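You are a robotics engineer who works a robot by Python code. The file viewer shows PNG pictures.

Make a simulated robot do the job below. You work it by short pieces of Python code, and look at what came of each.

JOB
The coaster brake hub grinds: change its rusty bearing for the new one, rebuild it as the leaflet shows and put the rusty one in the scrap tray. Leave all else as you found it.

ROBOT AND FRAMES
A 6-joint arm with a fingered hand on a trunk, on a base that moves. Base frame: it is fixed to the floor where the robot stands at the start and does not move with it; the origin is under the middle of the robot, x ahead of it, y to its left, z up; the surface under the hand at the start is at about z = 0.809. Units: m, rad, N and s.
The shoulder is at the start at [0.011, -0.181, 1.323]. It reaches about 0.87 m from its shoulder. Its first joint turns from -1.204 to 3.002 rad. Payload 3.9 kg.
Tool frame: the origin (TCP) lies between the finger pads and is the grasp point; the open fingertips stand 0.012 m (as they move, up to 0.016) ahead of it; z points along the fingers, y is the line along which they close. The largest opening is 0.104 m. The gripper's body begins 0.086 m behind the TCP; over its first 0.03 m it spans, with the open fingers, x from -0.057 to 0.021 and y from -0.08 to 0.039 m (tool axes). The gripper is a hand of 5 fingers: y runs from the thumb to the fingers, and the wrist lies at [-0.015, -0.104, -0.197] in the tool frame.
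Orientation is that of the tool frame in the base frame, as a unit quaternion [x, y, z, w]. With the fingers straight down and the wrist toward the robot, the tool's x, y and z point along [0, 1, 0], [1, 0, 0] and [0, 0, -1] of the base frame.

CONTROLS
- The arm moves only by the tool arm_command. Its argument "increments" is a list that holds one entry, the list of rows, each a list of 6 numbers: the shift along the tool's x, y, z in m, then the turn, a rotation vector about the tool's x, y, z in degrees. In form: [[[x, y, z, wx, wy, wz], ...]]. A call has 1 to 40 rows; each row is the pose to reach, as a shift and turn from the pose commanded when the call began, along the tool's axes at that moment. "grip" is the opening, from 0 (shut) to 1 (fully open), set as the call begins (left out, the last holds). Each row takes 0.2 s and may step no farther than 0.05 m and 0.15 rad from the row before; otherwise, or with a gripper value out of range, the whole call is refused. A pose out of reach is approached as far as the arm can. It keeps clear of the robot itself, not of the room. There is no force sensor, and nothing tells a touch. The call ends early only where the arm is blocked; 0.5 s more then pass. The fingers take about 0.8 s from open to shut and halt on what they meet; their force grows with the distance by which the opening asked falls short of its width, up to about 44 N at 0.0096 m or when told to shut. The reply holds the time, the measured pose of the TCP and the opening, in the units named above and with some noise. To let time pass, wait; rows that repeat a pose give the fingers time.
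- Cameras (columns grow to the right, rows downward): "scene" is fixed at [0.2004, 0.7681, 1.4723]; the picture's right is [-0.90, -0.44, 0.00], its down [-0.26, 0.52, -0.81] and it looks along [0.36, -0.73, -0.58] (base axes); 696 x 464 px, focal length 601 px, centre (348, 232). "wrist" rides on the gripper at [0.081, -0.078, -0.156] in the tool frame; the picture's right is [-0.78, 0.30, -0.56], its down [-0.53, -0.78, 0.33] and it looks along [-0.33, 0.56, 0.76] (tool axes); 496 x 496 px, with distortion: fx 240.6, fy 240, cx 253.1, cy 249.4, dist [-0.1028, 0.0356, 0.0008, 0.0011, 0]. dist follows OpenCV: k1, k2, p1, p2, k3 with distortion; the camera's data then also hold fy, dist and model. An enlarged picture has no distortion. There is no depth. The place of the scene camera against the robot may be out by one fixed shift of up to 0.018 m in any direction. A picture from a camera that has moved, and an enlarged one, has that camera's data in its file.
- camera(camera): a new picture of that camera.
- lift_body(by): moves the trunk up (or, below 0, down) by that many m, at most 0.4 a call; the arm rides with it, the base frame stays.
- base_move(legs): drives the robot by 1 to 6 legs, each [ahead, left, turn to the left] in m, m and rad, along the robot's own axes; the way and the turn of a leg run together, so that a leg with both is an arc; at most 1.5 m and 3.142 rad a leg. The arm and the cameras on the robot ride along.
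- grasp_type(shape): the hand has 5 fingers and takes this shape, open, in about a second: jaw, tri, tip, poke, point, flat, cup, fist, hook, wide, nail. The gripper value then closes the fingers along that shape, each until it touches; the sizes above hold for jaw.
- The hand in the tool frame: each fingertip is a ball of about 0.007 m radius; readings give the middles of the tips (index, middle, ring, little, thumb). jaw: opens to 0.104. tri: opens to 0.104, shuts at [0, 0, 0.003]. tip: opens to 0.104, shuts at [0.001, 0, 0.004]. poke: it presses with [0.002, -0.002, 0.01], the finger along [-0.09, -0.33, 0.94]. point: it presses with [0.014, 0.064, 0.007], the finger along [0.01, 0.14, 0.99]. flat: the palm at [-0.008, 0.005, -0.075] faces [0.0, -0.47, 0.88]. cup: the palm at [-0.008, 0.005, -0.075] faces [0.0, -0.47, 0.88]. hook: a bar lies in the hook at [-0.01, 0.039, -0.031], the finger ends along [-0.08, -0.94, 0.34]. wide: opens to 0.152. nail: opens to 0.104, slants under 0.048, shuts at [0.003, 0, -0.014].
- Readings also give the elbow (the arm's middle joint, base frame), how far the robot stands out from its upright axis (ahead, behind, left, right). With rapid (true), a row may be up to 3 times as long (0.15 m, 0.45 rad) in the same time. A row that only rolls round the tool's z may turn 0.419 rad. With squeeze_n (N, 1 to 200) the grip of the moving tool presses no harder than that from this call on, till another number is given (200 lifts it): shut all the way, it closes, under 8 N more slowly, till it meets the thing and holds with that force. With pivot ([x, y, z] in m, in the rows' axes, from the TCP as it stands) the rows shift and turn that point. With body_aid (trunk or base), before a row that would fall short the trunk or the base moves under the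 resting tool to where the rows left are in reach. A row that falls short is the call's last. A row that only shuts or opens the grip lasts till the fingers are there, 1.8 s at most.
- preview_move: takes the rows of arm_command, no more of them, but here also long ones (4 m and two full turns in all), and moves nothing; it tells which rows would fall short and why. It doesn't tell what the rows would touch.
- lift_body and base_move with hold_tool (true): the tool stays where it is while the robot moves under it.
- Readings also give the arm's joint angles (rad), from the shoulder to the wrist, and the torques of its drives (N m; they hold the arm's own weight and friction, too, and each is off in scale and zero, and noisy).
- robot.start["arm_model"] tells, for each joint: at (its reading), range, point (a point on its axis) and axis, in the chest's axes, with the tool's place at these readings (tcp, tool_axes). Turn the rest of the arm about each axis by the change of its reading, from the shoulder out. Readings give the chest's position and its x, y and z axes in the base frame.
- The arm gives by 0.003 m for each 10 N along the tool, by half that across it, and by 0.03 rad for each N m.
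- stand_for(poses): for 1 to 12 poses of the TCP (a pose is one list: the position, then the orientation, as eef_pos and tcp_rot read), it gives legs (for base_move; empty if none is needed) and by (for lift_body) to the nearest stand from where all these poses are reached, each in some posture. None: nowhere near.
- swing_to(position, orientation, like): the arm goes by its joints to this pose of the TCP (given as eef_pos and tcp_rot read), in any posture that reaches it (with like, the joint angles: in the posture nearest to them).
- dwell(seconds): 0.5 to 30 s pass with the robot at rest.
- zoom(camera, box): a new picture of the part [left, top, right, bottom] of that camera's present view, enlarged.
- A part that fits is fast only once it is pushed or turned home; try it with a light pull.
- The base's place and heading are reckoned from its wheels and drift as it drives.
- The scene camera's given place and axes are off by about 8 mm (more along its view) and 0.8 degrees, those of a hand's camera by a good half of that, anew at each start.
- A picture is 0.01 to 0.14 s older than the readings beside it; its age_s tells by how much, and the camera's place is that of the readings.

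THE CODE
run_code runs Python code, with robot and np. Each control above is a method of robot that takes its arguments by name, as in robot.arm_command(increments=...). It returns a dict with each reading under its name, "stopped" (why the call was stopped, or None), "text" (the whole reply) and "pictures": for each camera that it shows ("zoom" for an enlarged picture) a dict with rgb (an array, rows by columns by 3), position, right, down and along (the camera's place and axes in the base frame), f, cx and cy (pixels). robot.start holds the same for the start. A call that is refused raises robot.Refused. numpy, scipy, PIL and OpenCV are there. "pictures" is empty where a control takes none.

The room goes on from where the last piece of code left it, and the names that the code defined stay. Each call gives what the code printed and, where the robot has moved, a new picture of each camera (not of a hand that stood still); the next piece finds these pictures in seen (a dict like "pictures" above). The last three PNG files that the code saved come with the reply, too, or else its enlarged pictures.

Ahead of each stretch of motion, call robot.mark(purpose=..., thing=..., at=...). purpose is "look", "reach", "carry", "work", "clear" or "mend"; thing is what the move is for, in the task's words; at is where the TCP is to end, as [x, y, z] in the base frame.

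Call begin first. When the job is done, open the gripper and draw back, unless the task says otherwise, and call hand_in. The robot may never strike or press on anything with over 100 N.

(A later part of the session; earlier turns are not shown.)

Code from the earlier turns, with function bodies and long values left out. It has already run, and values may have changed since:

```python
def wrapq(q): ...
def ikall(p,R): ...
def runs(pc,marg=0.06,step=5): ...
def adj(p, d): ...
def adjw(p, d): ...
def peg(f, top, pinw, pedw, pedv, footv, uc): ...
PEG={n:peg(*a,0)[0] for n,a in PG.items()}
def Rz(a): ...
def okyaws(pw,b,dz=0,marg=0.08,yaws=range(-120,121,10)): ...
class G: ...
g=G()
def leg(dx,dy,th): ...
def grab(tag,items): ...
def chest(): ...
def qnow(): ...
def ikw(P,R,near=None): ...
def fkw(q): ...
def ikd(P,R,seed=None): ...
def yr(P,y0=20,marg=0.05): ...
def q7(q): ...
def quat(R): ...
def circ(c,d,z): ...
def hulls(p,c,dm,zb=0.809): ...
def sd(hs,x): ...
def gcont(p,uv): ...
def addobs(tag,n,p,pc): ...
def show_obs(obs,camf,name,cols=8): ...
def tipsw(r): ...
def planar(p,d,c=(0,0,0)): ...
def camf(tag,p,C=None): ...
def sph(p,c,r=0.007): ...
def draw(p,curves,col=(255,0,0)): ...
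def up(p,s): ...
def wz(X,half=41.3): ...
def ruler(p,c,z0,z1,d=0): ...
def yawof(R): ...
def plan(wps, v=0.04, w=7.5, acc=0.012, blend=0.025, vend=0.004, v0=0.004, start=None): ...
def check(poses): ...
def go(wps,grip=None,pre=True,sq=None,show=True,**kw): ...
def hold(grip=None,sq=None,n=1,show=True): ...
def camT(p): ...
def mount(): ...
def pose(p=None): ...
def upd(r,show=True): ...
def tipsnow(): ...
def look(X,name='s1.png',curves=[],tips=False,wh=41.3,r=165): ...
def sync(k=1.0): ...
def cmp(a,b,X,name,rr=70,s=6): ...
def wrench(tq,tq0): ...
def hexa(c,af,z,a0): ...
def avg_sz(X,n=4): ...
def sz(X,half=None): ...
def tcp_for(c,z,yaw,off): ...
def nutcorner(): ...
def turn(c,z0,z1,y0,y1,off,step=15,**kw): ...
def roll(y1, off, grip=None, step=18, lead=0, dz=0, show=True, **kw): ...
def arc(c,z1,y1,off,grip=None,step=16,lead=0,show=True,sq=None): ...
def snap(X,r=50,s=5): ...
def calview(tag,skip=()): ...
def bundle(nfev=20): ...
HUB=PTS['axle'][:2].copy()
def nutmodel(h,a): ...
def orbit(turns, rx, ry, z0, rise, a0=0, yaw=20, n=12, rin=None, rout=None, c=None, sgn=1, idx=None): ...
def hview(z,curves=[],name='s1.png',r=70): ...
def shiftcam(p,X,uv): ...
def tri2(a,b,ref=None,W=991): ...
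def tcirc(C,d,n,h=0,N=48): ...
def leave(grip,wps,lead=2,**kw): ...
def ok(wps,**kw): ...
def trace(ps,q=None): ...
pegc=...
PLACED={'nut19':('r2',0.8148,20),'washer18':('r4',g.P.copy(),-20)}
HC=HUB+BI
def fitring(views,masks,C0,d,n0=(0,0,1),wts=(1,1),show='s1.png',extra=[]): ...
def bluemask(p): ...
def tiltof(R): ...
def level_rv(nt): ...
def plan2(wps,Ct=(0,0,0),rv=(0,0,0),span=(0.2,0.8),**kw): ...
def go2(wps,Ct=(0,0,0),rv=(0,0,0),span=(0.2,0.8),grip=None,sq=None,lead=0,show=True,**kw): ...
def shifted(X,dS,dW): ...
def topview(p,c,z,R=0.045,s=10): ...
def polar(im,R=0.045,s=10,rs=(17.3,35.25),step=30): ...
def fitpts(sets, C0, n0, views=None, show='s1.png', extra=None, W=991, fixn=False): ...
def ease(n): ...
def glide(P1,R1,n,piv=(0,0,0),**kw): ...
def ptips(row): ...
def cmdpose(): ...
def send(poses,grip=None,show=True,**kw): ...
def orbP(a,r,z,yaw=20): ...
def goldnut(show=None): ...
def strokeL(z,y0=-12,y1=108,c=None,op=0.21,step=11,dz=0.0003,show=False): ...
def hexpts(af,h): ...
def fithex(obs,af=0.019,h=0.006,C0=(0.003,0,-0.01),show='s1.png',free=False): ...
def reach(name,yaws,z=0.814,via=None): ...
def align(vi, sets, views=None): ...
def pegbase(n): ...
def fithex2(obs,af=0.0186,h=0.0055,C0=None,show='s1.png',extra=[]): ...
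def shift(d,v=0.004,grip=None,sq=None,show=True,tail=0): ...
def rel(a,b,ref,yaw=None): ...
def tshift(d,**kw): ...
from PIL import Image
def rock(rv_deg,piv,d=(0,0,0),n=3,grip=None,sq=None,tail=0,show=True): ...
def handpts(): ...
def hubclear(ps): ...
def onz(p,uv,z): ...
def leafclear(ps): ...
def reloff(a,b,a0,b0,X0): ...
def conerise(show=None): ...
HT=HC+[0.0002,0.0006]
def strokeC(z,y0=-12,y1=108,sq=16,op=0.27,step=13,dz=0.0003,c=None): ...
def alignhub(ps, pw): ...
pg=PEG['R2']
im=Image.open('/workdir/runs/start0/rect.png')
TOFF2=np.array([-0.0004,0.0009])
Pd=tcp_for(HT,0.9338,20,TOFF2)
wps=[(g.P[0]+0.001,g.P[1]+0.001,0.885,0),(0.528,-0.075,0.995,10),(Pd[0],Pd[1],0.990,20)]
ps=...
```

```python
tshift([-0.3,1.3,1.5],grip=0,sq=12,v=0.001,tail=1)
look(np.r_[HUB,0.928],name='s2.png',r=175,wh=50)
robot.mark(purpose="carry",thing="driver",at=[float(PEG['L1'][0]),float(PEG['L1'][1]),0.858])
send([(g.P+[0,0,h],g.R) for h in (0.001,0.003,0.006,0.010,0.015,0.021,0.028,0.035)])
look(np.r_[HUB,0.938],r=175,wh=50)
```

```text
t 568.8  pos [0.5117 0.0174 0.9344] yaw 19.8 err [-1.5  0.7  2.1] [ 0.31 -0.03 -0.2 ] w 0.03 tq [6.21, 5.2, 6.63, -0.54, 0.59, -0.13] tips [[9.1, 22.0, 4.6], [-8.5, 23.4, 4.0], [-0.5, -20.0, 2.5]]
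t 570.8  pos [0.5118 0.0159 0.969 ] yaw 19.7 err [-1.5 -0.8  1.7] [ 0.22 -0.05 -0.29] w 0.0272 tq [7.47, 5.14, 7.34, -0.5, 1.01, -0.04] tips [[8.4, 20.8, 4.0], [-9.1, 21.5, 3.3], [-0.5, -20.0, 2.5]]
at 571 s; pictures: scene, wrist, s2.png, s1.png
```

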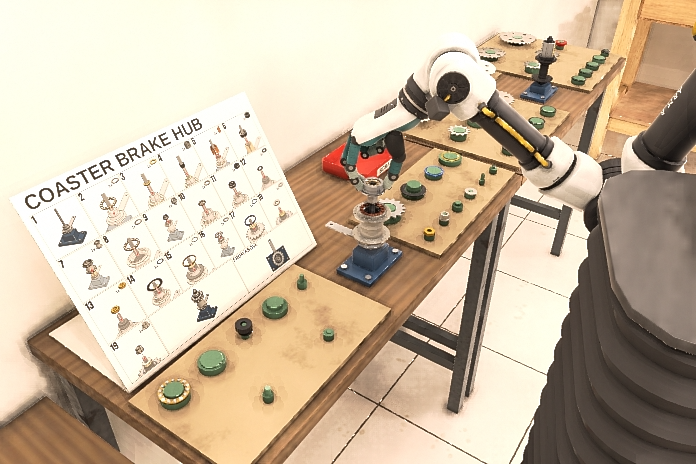

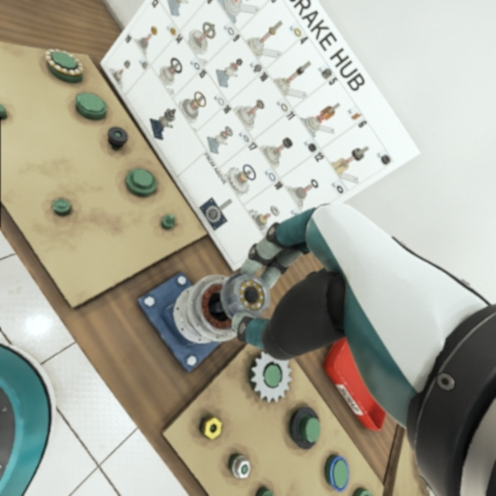

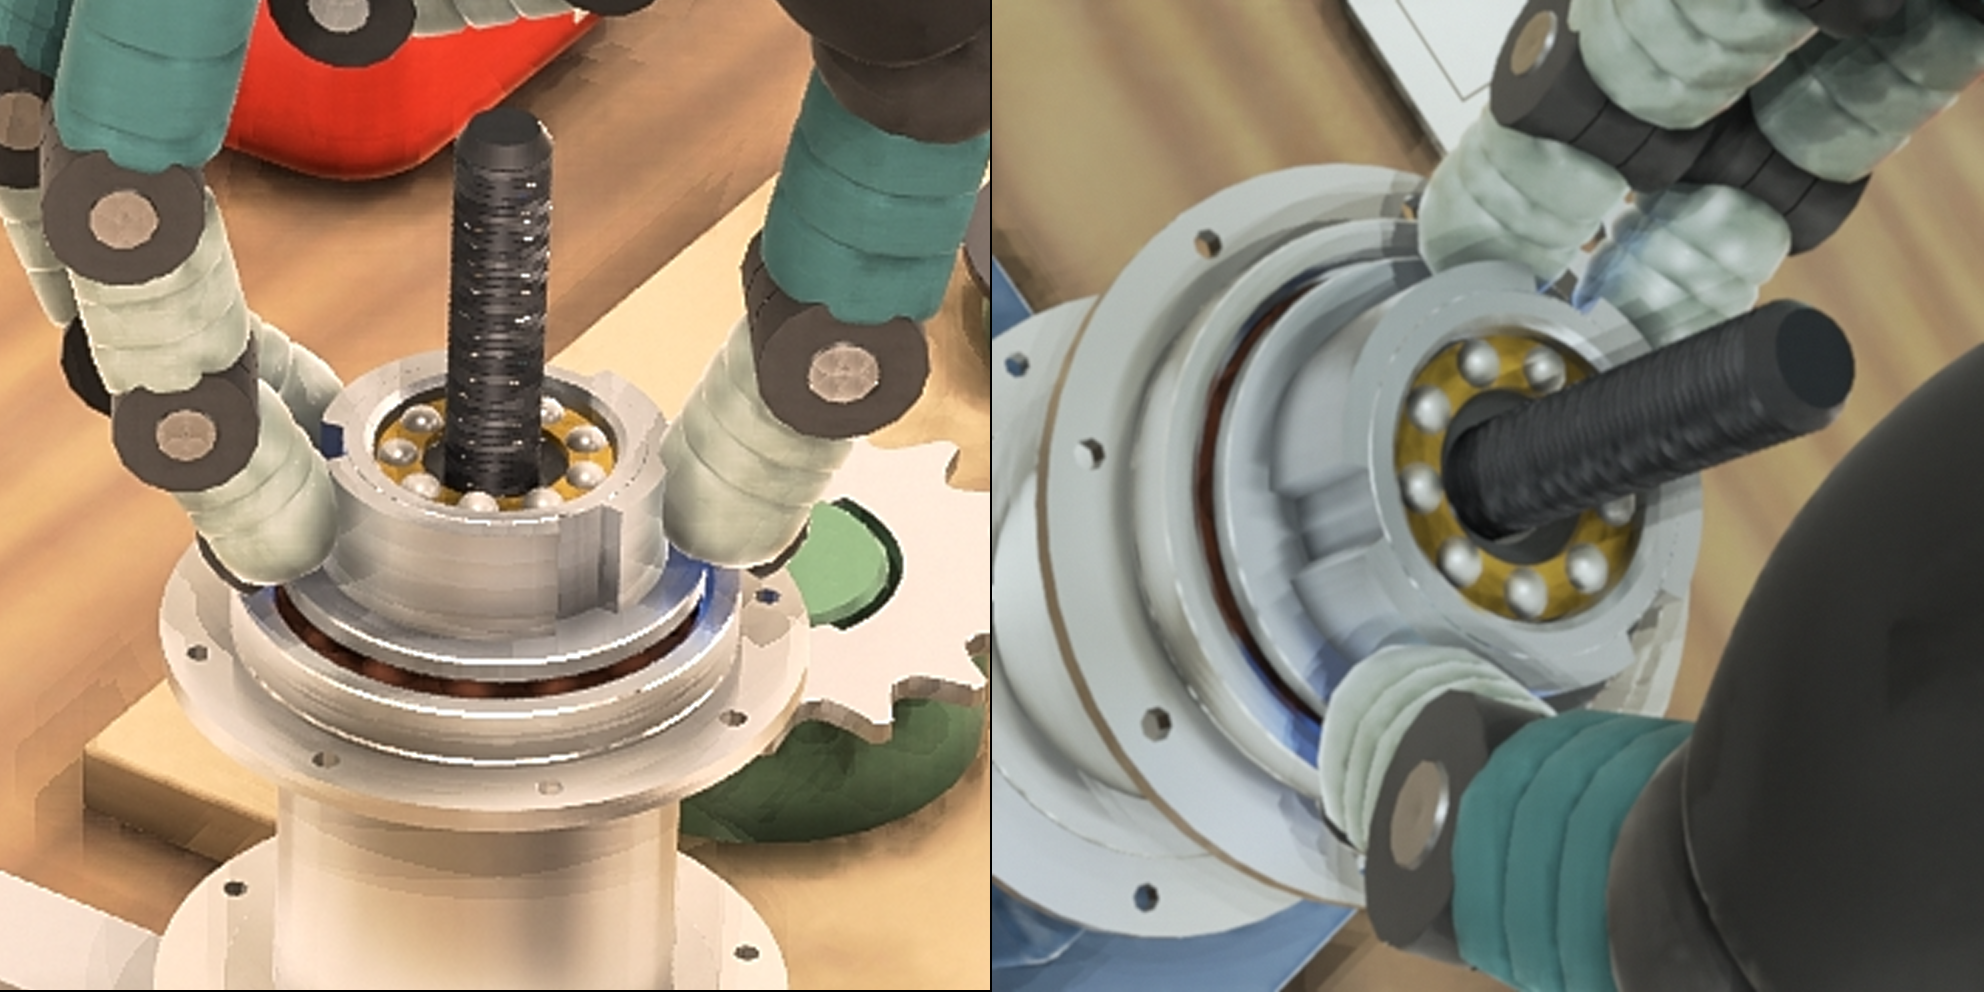

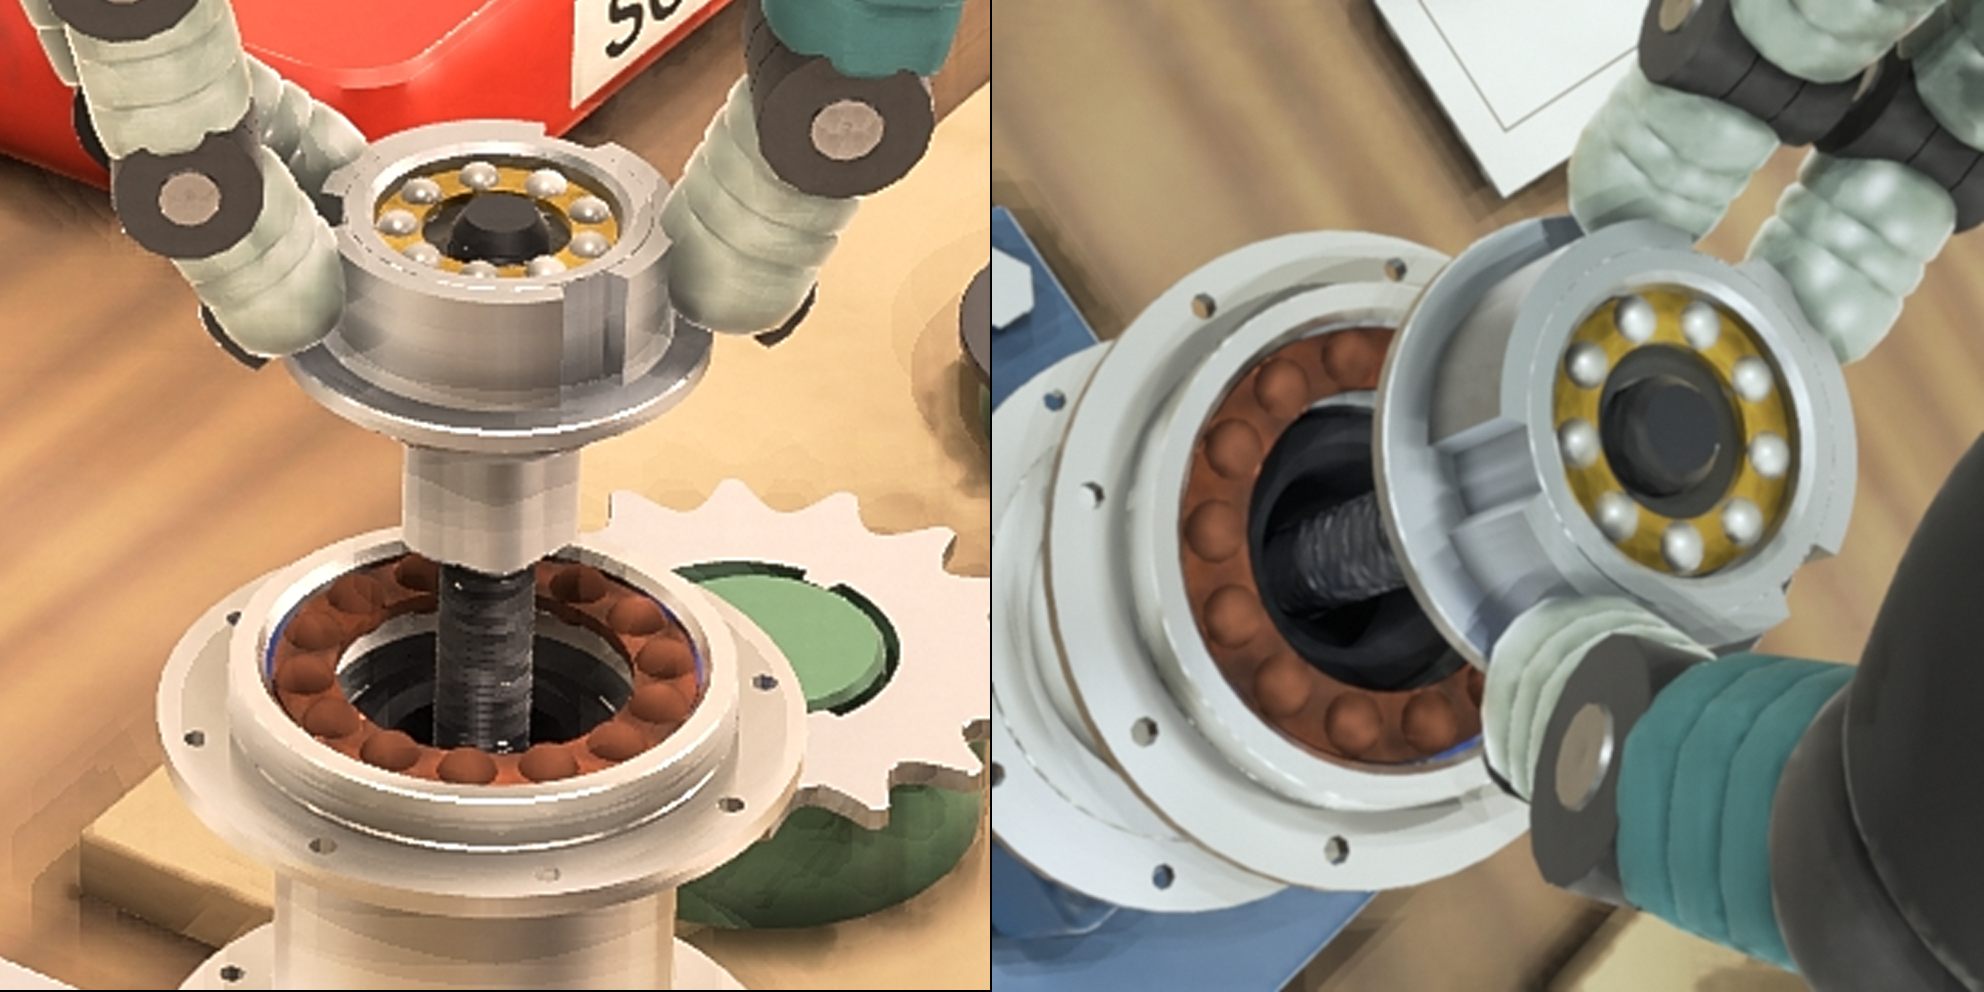

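```python
alignhub((503,213),(1682,421))
sets=[(0,0.0346,0,[(325,190),(370,143),(480,120),(540,124),(625,147),(672,235),(655,255),(560,298),(480,301),(400,285),(335,235)]),
      (1,0.0346,0,[(1502,400),(1520,310),(1580,238),(1650,220),(1770,270),(1840,370),(1857,470),(1838,548),(1785,615),(1535,520),(1580,580)])]
C,n,e=fitpts(sets,np.r_[HUB,0.969],(0,0,1),show='s1.png',extra=[(0.0346,0),(0.042,-0.0115),(0.042,-0.0135),(0.017,-0.035)]);Cd=(C-g.mP)@g.mR;nd=n@g.mR;print(C,Cd*1e3,n,e,np.degrees(level_rv(nd)))
```

```text
shift [-2.6 -0.2]
shift [-3.9  9.8]
[0.5129 0.0164 0.97  ] [ 0.1255  1.2824 -0.9915] [ 0.0365 -0.0133  0.9992] 0.2667484522075376 [-1.8281 -1.2353 -0.    ]
at 571 s; pictures: s1.png
```

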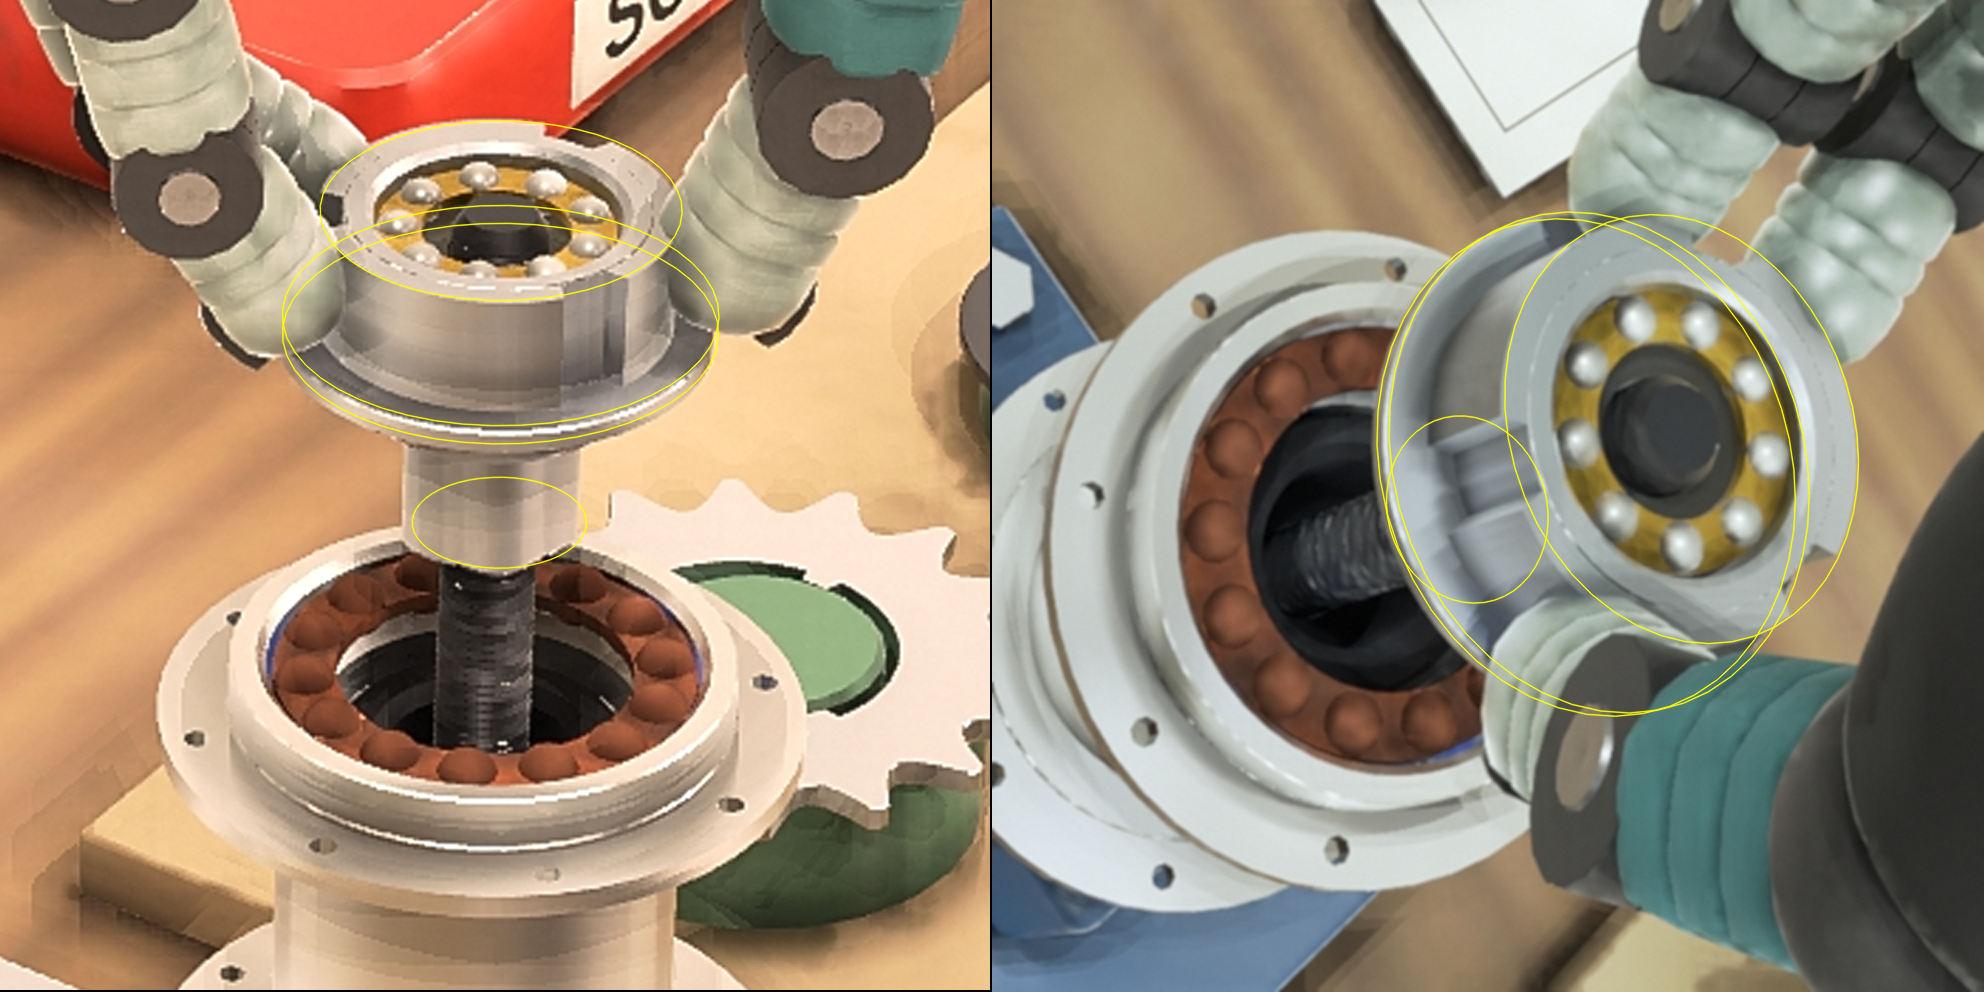

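```python
Cdb=np.array([0.0,0.0010,0.034]);X0=g.P+g.R@Cdb;pg=PEG['L1']
wps=[(X0[0],X0[1],0.987,20,0.008),(0.555,0.085,0.985,28,0.03),(pg[0]-0.001,pg[1]-0.002,0.92,32,0.03),(pg[0],pg[1],0.8395,32,0.02)]
ps=plan2(wps,Cdb,(0,0,0),v=0.04,blend=0.010);ps2=plan2(wps+[(pg[0],pg[1],0.8190,32)],Cdb,(0,0,0),v=0.04,blend=0.010)
print(len(ps),check(ps2),hubclear(ps2[-6:]),leafclear(ps2))
if not check(ps2):
    go2(wps,Cdb,(0,0,0),v=0.04,blend=0.010)
    look(np.r_[pg[:2],0.848],curves=pegc('L1'),r=185,wh=45)
```

```text
18 None 16 18
t 574.7  pos [0.5819 0.1352 0.8733] yaw 31.9 err [-1.7  1.7 -0.2] [ 0.01 -0.01 -0.05] w 0.0278 tq [9.47, -2.04, 8.79, -0.49, 1.1, -0.05] tips [[9.4, 22.0, 3.4], [-8.2, 21.1, 4.8], [0.6, -21.5, 2.3]]
at 575 s; pictures: scene, wrist, s1.png
```

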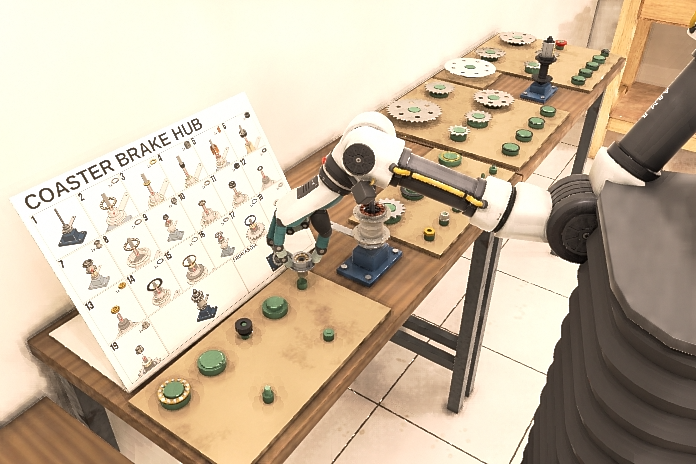

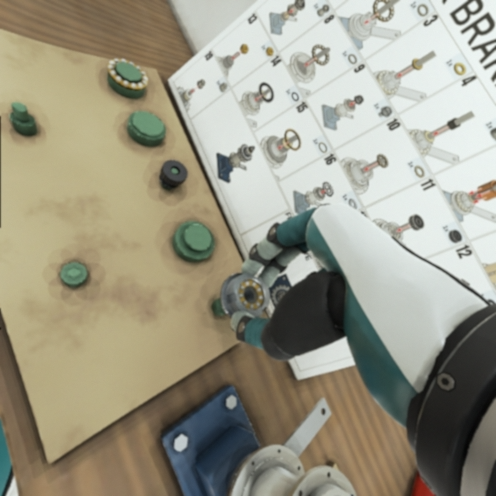

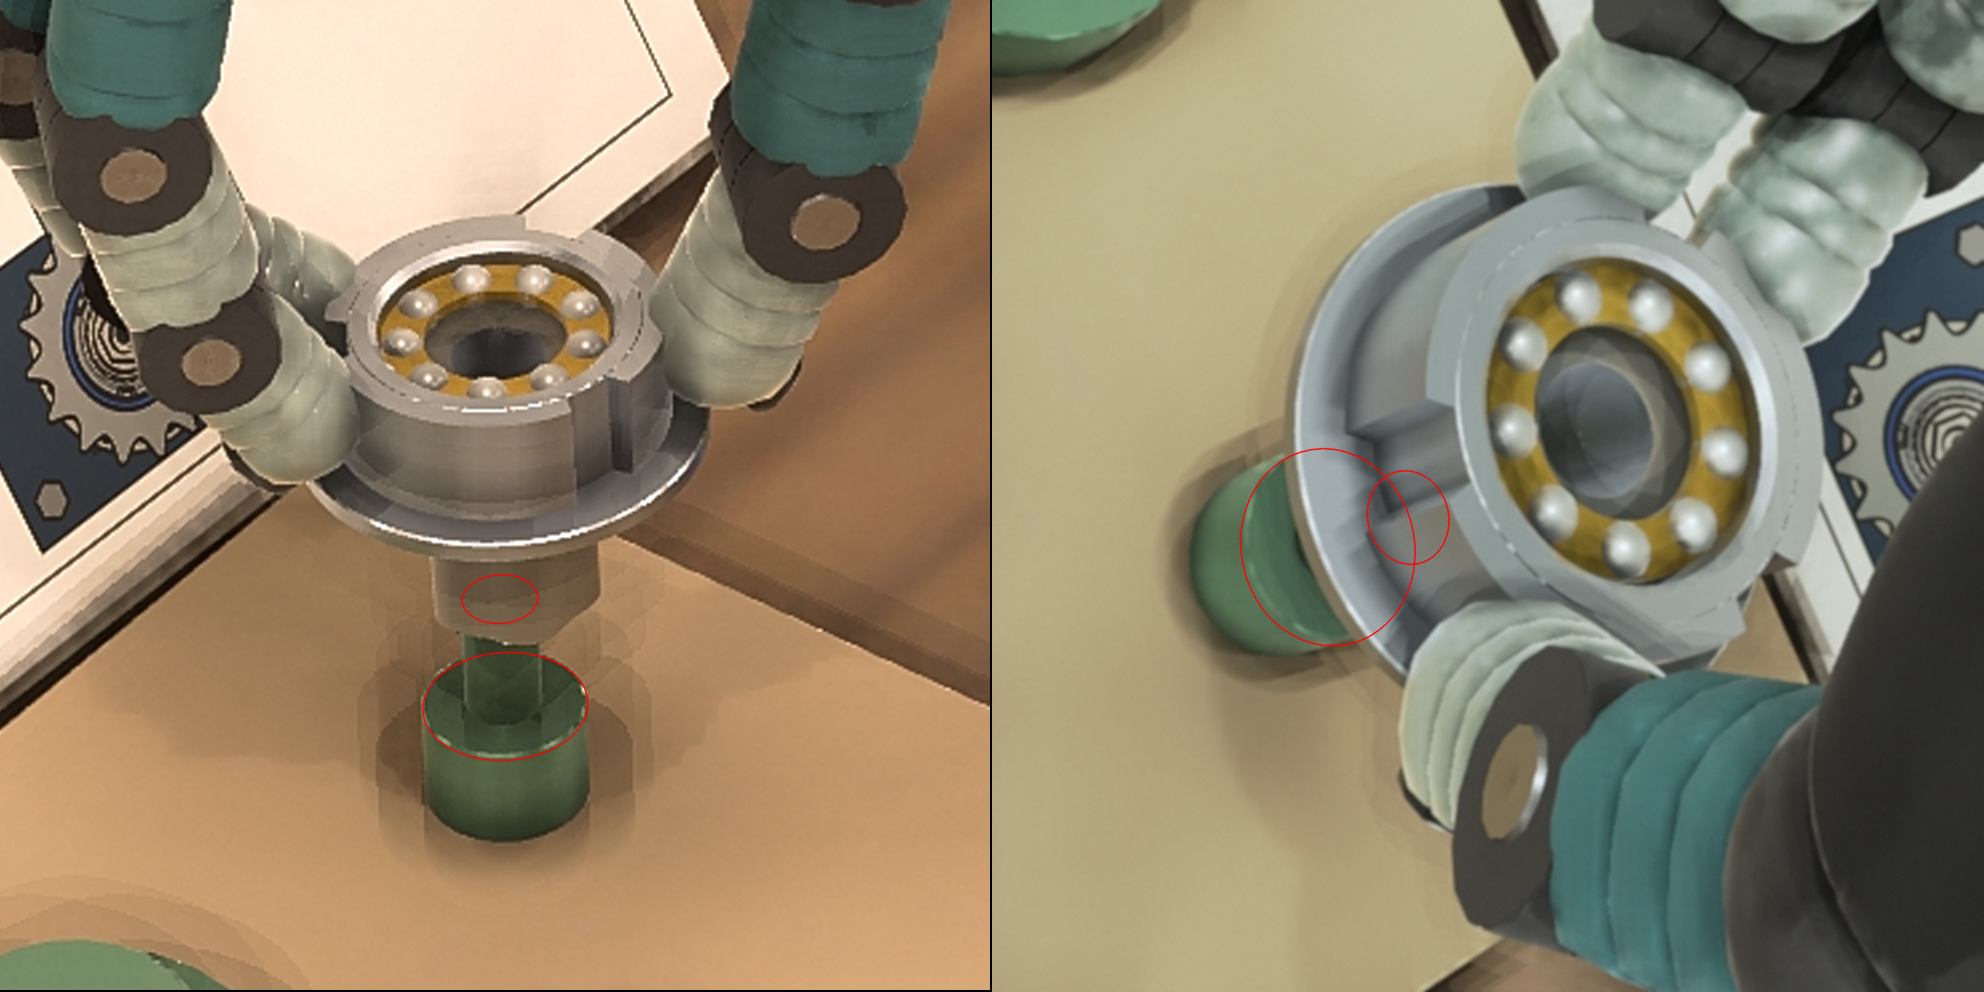

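```python
align(0,[(pegc('L1')[1],[(422,705),(445,742),(500,757),(560,742),(588,702),(440,675),(575,672)])])
align(1,[(pegc('L1')[1],[(1245,520),(1248,570),(1275,615),(1325,642),(1262,475)]),(pegbase('L1'),[(1191,560),(1210,620),(1270,655),(1205,510)])])
sets=[(0,0.0346,0,[(330,310),(365,255),(440,221),(520,215),(600,230),(645,258),(662,340),(634,378),(568,413),(490,425),(400,408),(355,378)]),
      (1,0.0346,0,[(1427,380),(1445,290),(1520,203),(1590,185),(1720,232),(1800,340),(1823,450),(1800,558),(1742,635),(1460,520),(1520,595)]),
      (0,0.0418,-0.0128,[(312,490),(370,528),(450,546),(540,543),(630,512),(690,465),(708,425)]),
      (1,0.0418,-0.0128,[(1293,420),(1305,330),(1370,235),(1480,184),(1308,520),(1350,610),(1400,672)])]
C,n,e=fitpts(sets,np.r_[pg[:2],0.874],(0,0,1),show='s1.png',extra=[(0.0346,0),(0.0418,-0.0128),(0.017,-0.035)]);print((C-pg)*1e3,n,e,(C-0.035*n-pg)*1e3)
```

```text
view 0 shift px [ 0.2 -2.7] rms 0.7
view 1 shift px [ 3.6 -4.9] rms 1.1
[-2.1807  1.7341 38.6994] [ 0.0231 -0.0042  0.9997] 0.23679348472205075 [-2.9889  1.8794  3.709 ]
at 575 s; pictures: s1.png
```

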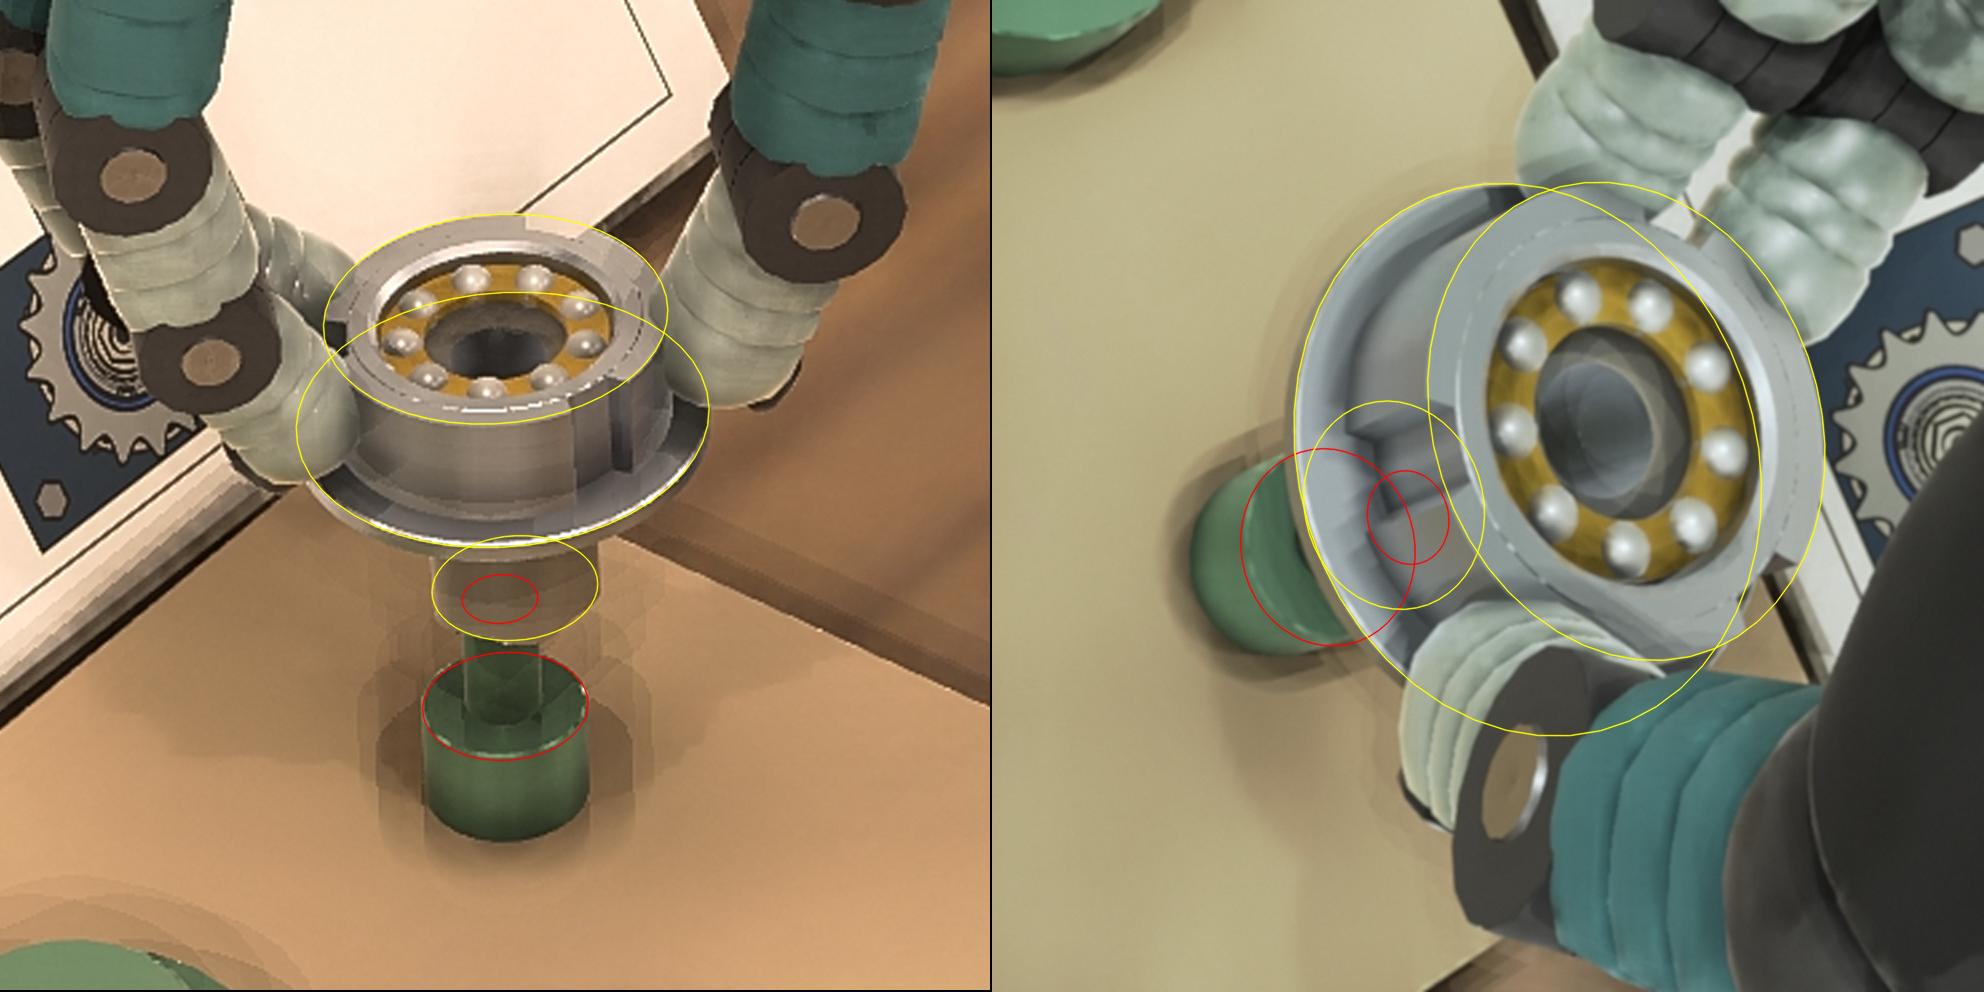

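```python
d=np.array([0.0027,-0.0017,0])
send([(g.P+d*a-[0,0,h],g.R) for a,h in ((0.6,0.0005),(1,0.0015),(1,0.0035),(1,0.006),(1,0.009),(1,0.0125),(1,0.016),(1,0.0186))])
look(np.r_[pg[:2],0.838],curves=pegc('L1'),r=185,wh=45)
```

```text
t 576.7  pos [0.5868 0.1325 0.8579] yaw 32.0 err [0.5 0.7 3. ] [0.02 0.   0.03] w 0.0284 tq [9.87, -1.32, 6.93, -0.6, 1.18, -0.07] tips [[9.4, 22.0, 3.4], [-9.0, 21.0, 4.2], [1.7, -21.5, 2.3]]
at 577 s; pictures: scene, wrist, s1.png
```

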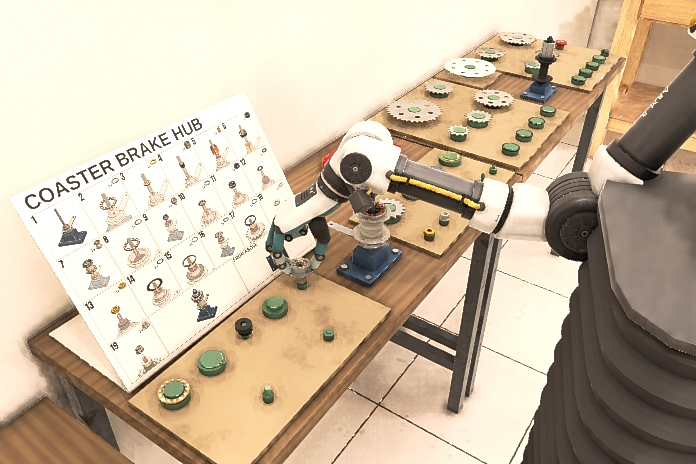

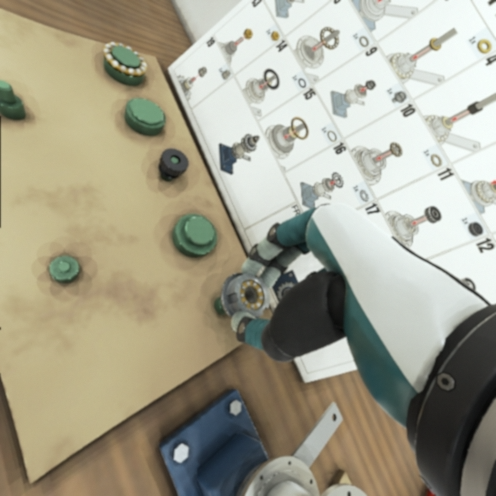

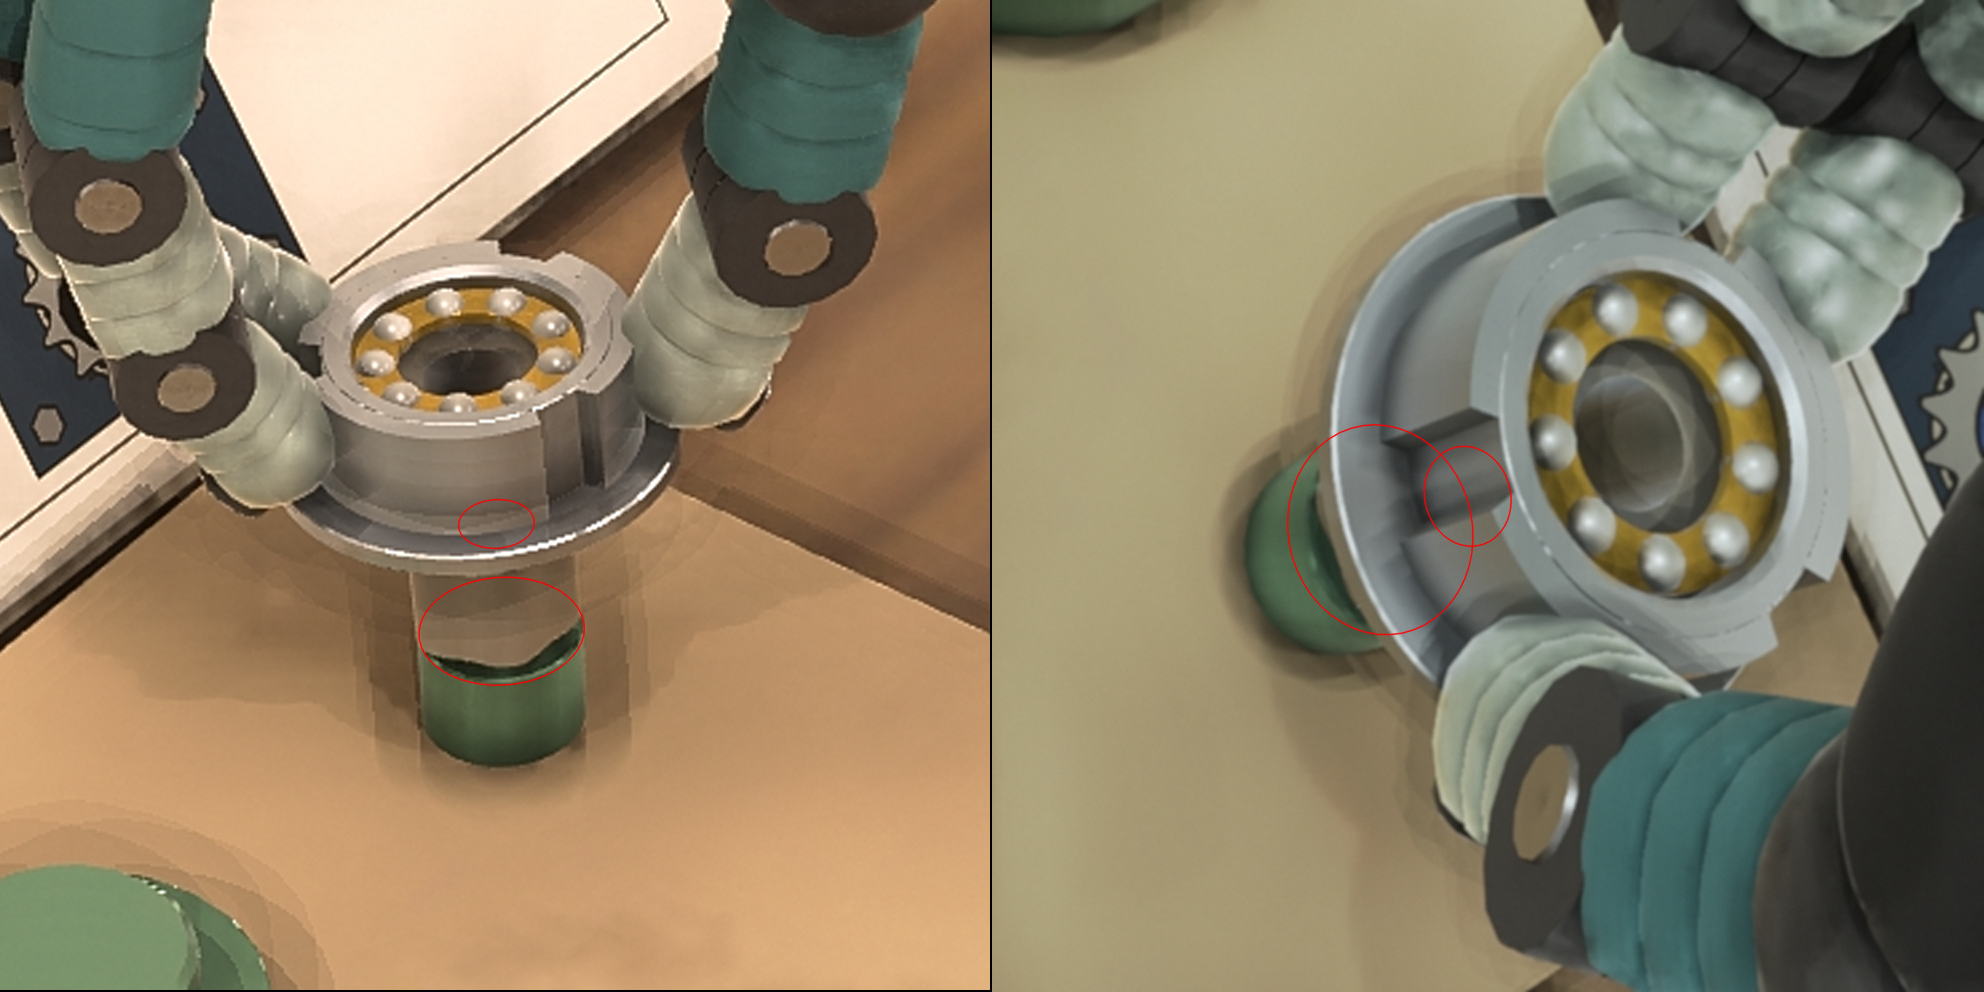

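```python
shift([-0.0005,0.0002,-0.0018],0.001)
PLACED['driver9']=('L1',g.P.copy(),32,g.R.copy(),g.mP.copy())
robot.mark(purpose="clear",thing="driver",at=[float(pg[0]),float(pg[1]),0.95])
hold(0.38)
look(np.r_[pg[:2],0.838],curves=pegc('L1'),r=185,wh=45)
```

```text
t 577.2  pos [0.5848 0.1311 0.8568] yaw 31.8 err [-1.1 -0.9  3.7] [ 0.04 -0.06 -0.2 ] w 0.0275 tq [8.36, -0.85, 5.64, -0.5, 0.69, -0.14] tips [[8.5, 20.6, 4.2], [-8.1, 20.9, 3.5], [-0.4, -20.5, 3.4]]
t 578.6  pos [0.5858 0.1314 0.8538] yaw 31.9 err [-0.  -0.6  0.7] [ 0.06  0.08 -0.12] w 0.0389 tq [9.5, -1.53, 7.77, -0.44, 0.82, -0.03] tips [[8.7, 27.5, 4.3], [-8.1, 27.0, 3.4], [0.1, -27.4, 2.4]]
at 579 s; pictures: scene, wrist, s1.png
```

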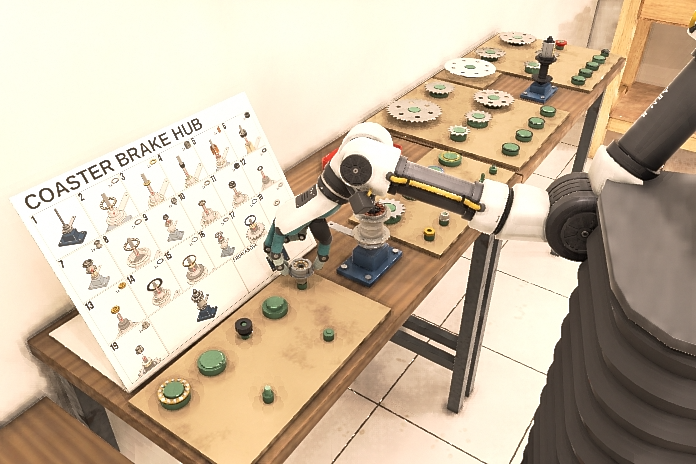

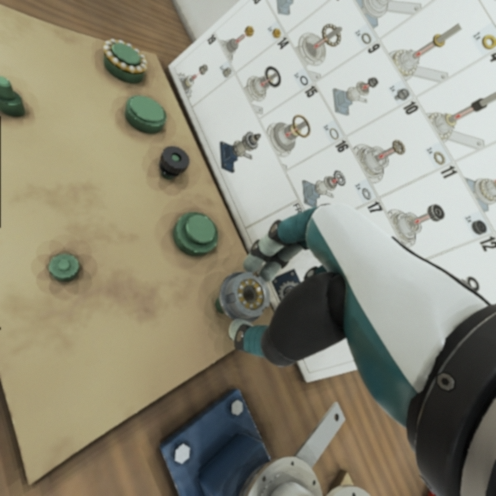

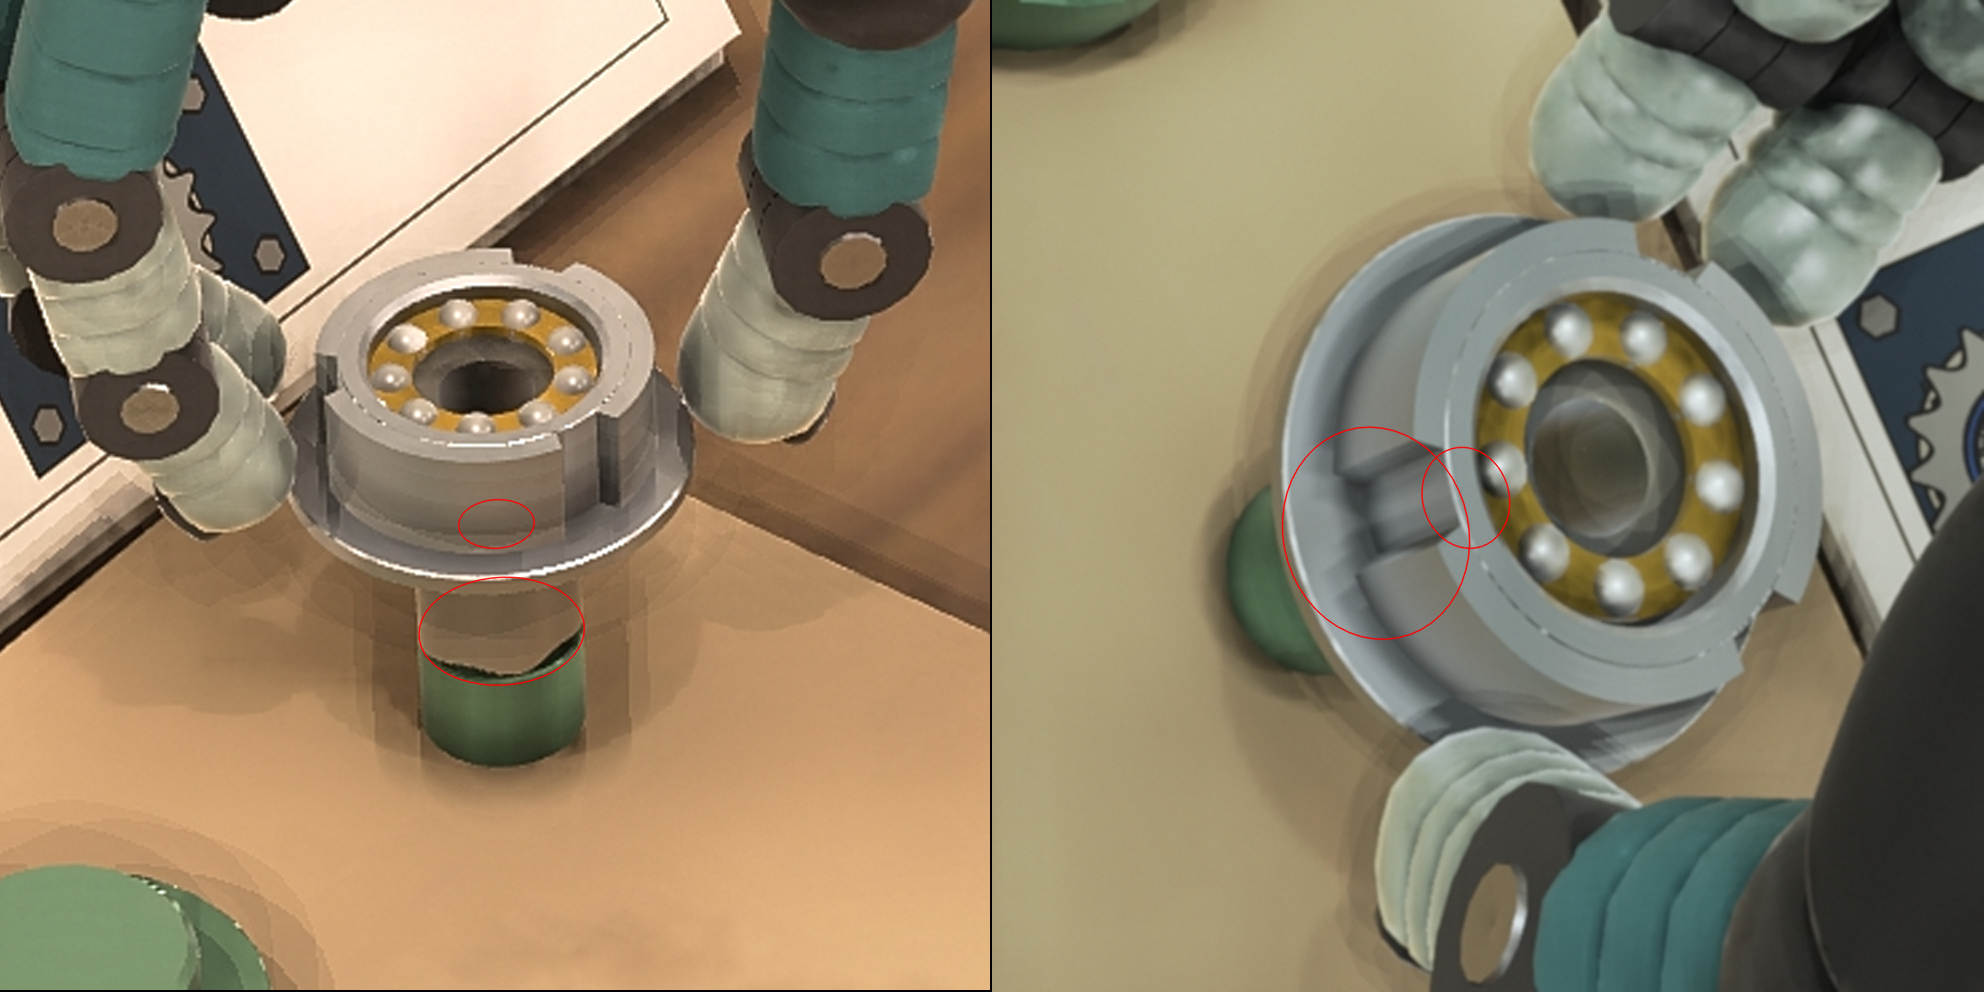

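```python
robot.mark(purpose="reach",thing="rusty bearing",at=[float(HUB[0]),float(HUB[1]),0.915])
wps=[(g.P[0],g.P[1],0.93,32),(0.555,0.085,0.995,28),(HC[0],HC[1],0.992,20)]
ps=plan(wps,v=0.045);print(check(ps),hubclear(ps))
go(wps,v=0.045)
upd(robot.grasp_type(shape='nail'))
look(np.r_[HUB,0.917],r=110,wh=30)
```

```text
None 25
t 580.8  pos [0.5121 0.0138 0.9934] yaw 20.3 err [-0.6 -2.   1.4] [ 0.2  -0.21  0.27] w 0.0385 tq [7.42, 3.79, 6.33, -0.59, 0.79, -0.09] tips [[9.2, 26.0, 4.1], [-7.9, 25.7, 4.7], [0.1, -27.4, 2.4]]
t 581.7  pos [0.513  0.0154 0.9929] yaw 20.1 err [ 0.3 -0.4  0.9] [ 0.1  -0.02  0.13] w 0.0985 tq [6.72, 4.02, 6.36, -0.51, 0.9, -0.09] tips [[0.1, 59.3, 1.2], [-8.6, -2.8, -43.8], [-0.5, -57.9, 2.1]]
at 582 s; pictures: scene, wrist, s1.png
```

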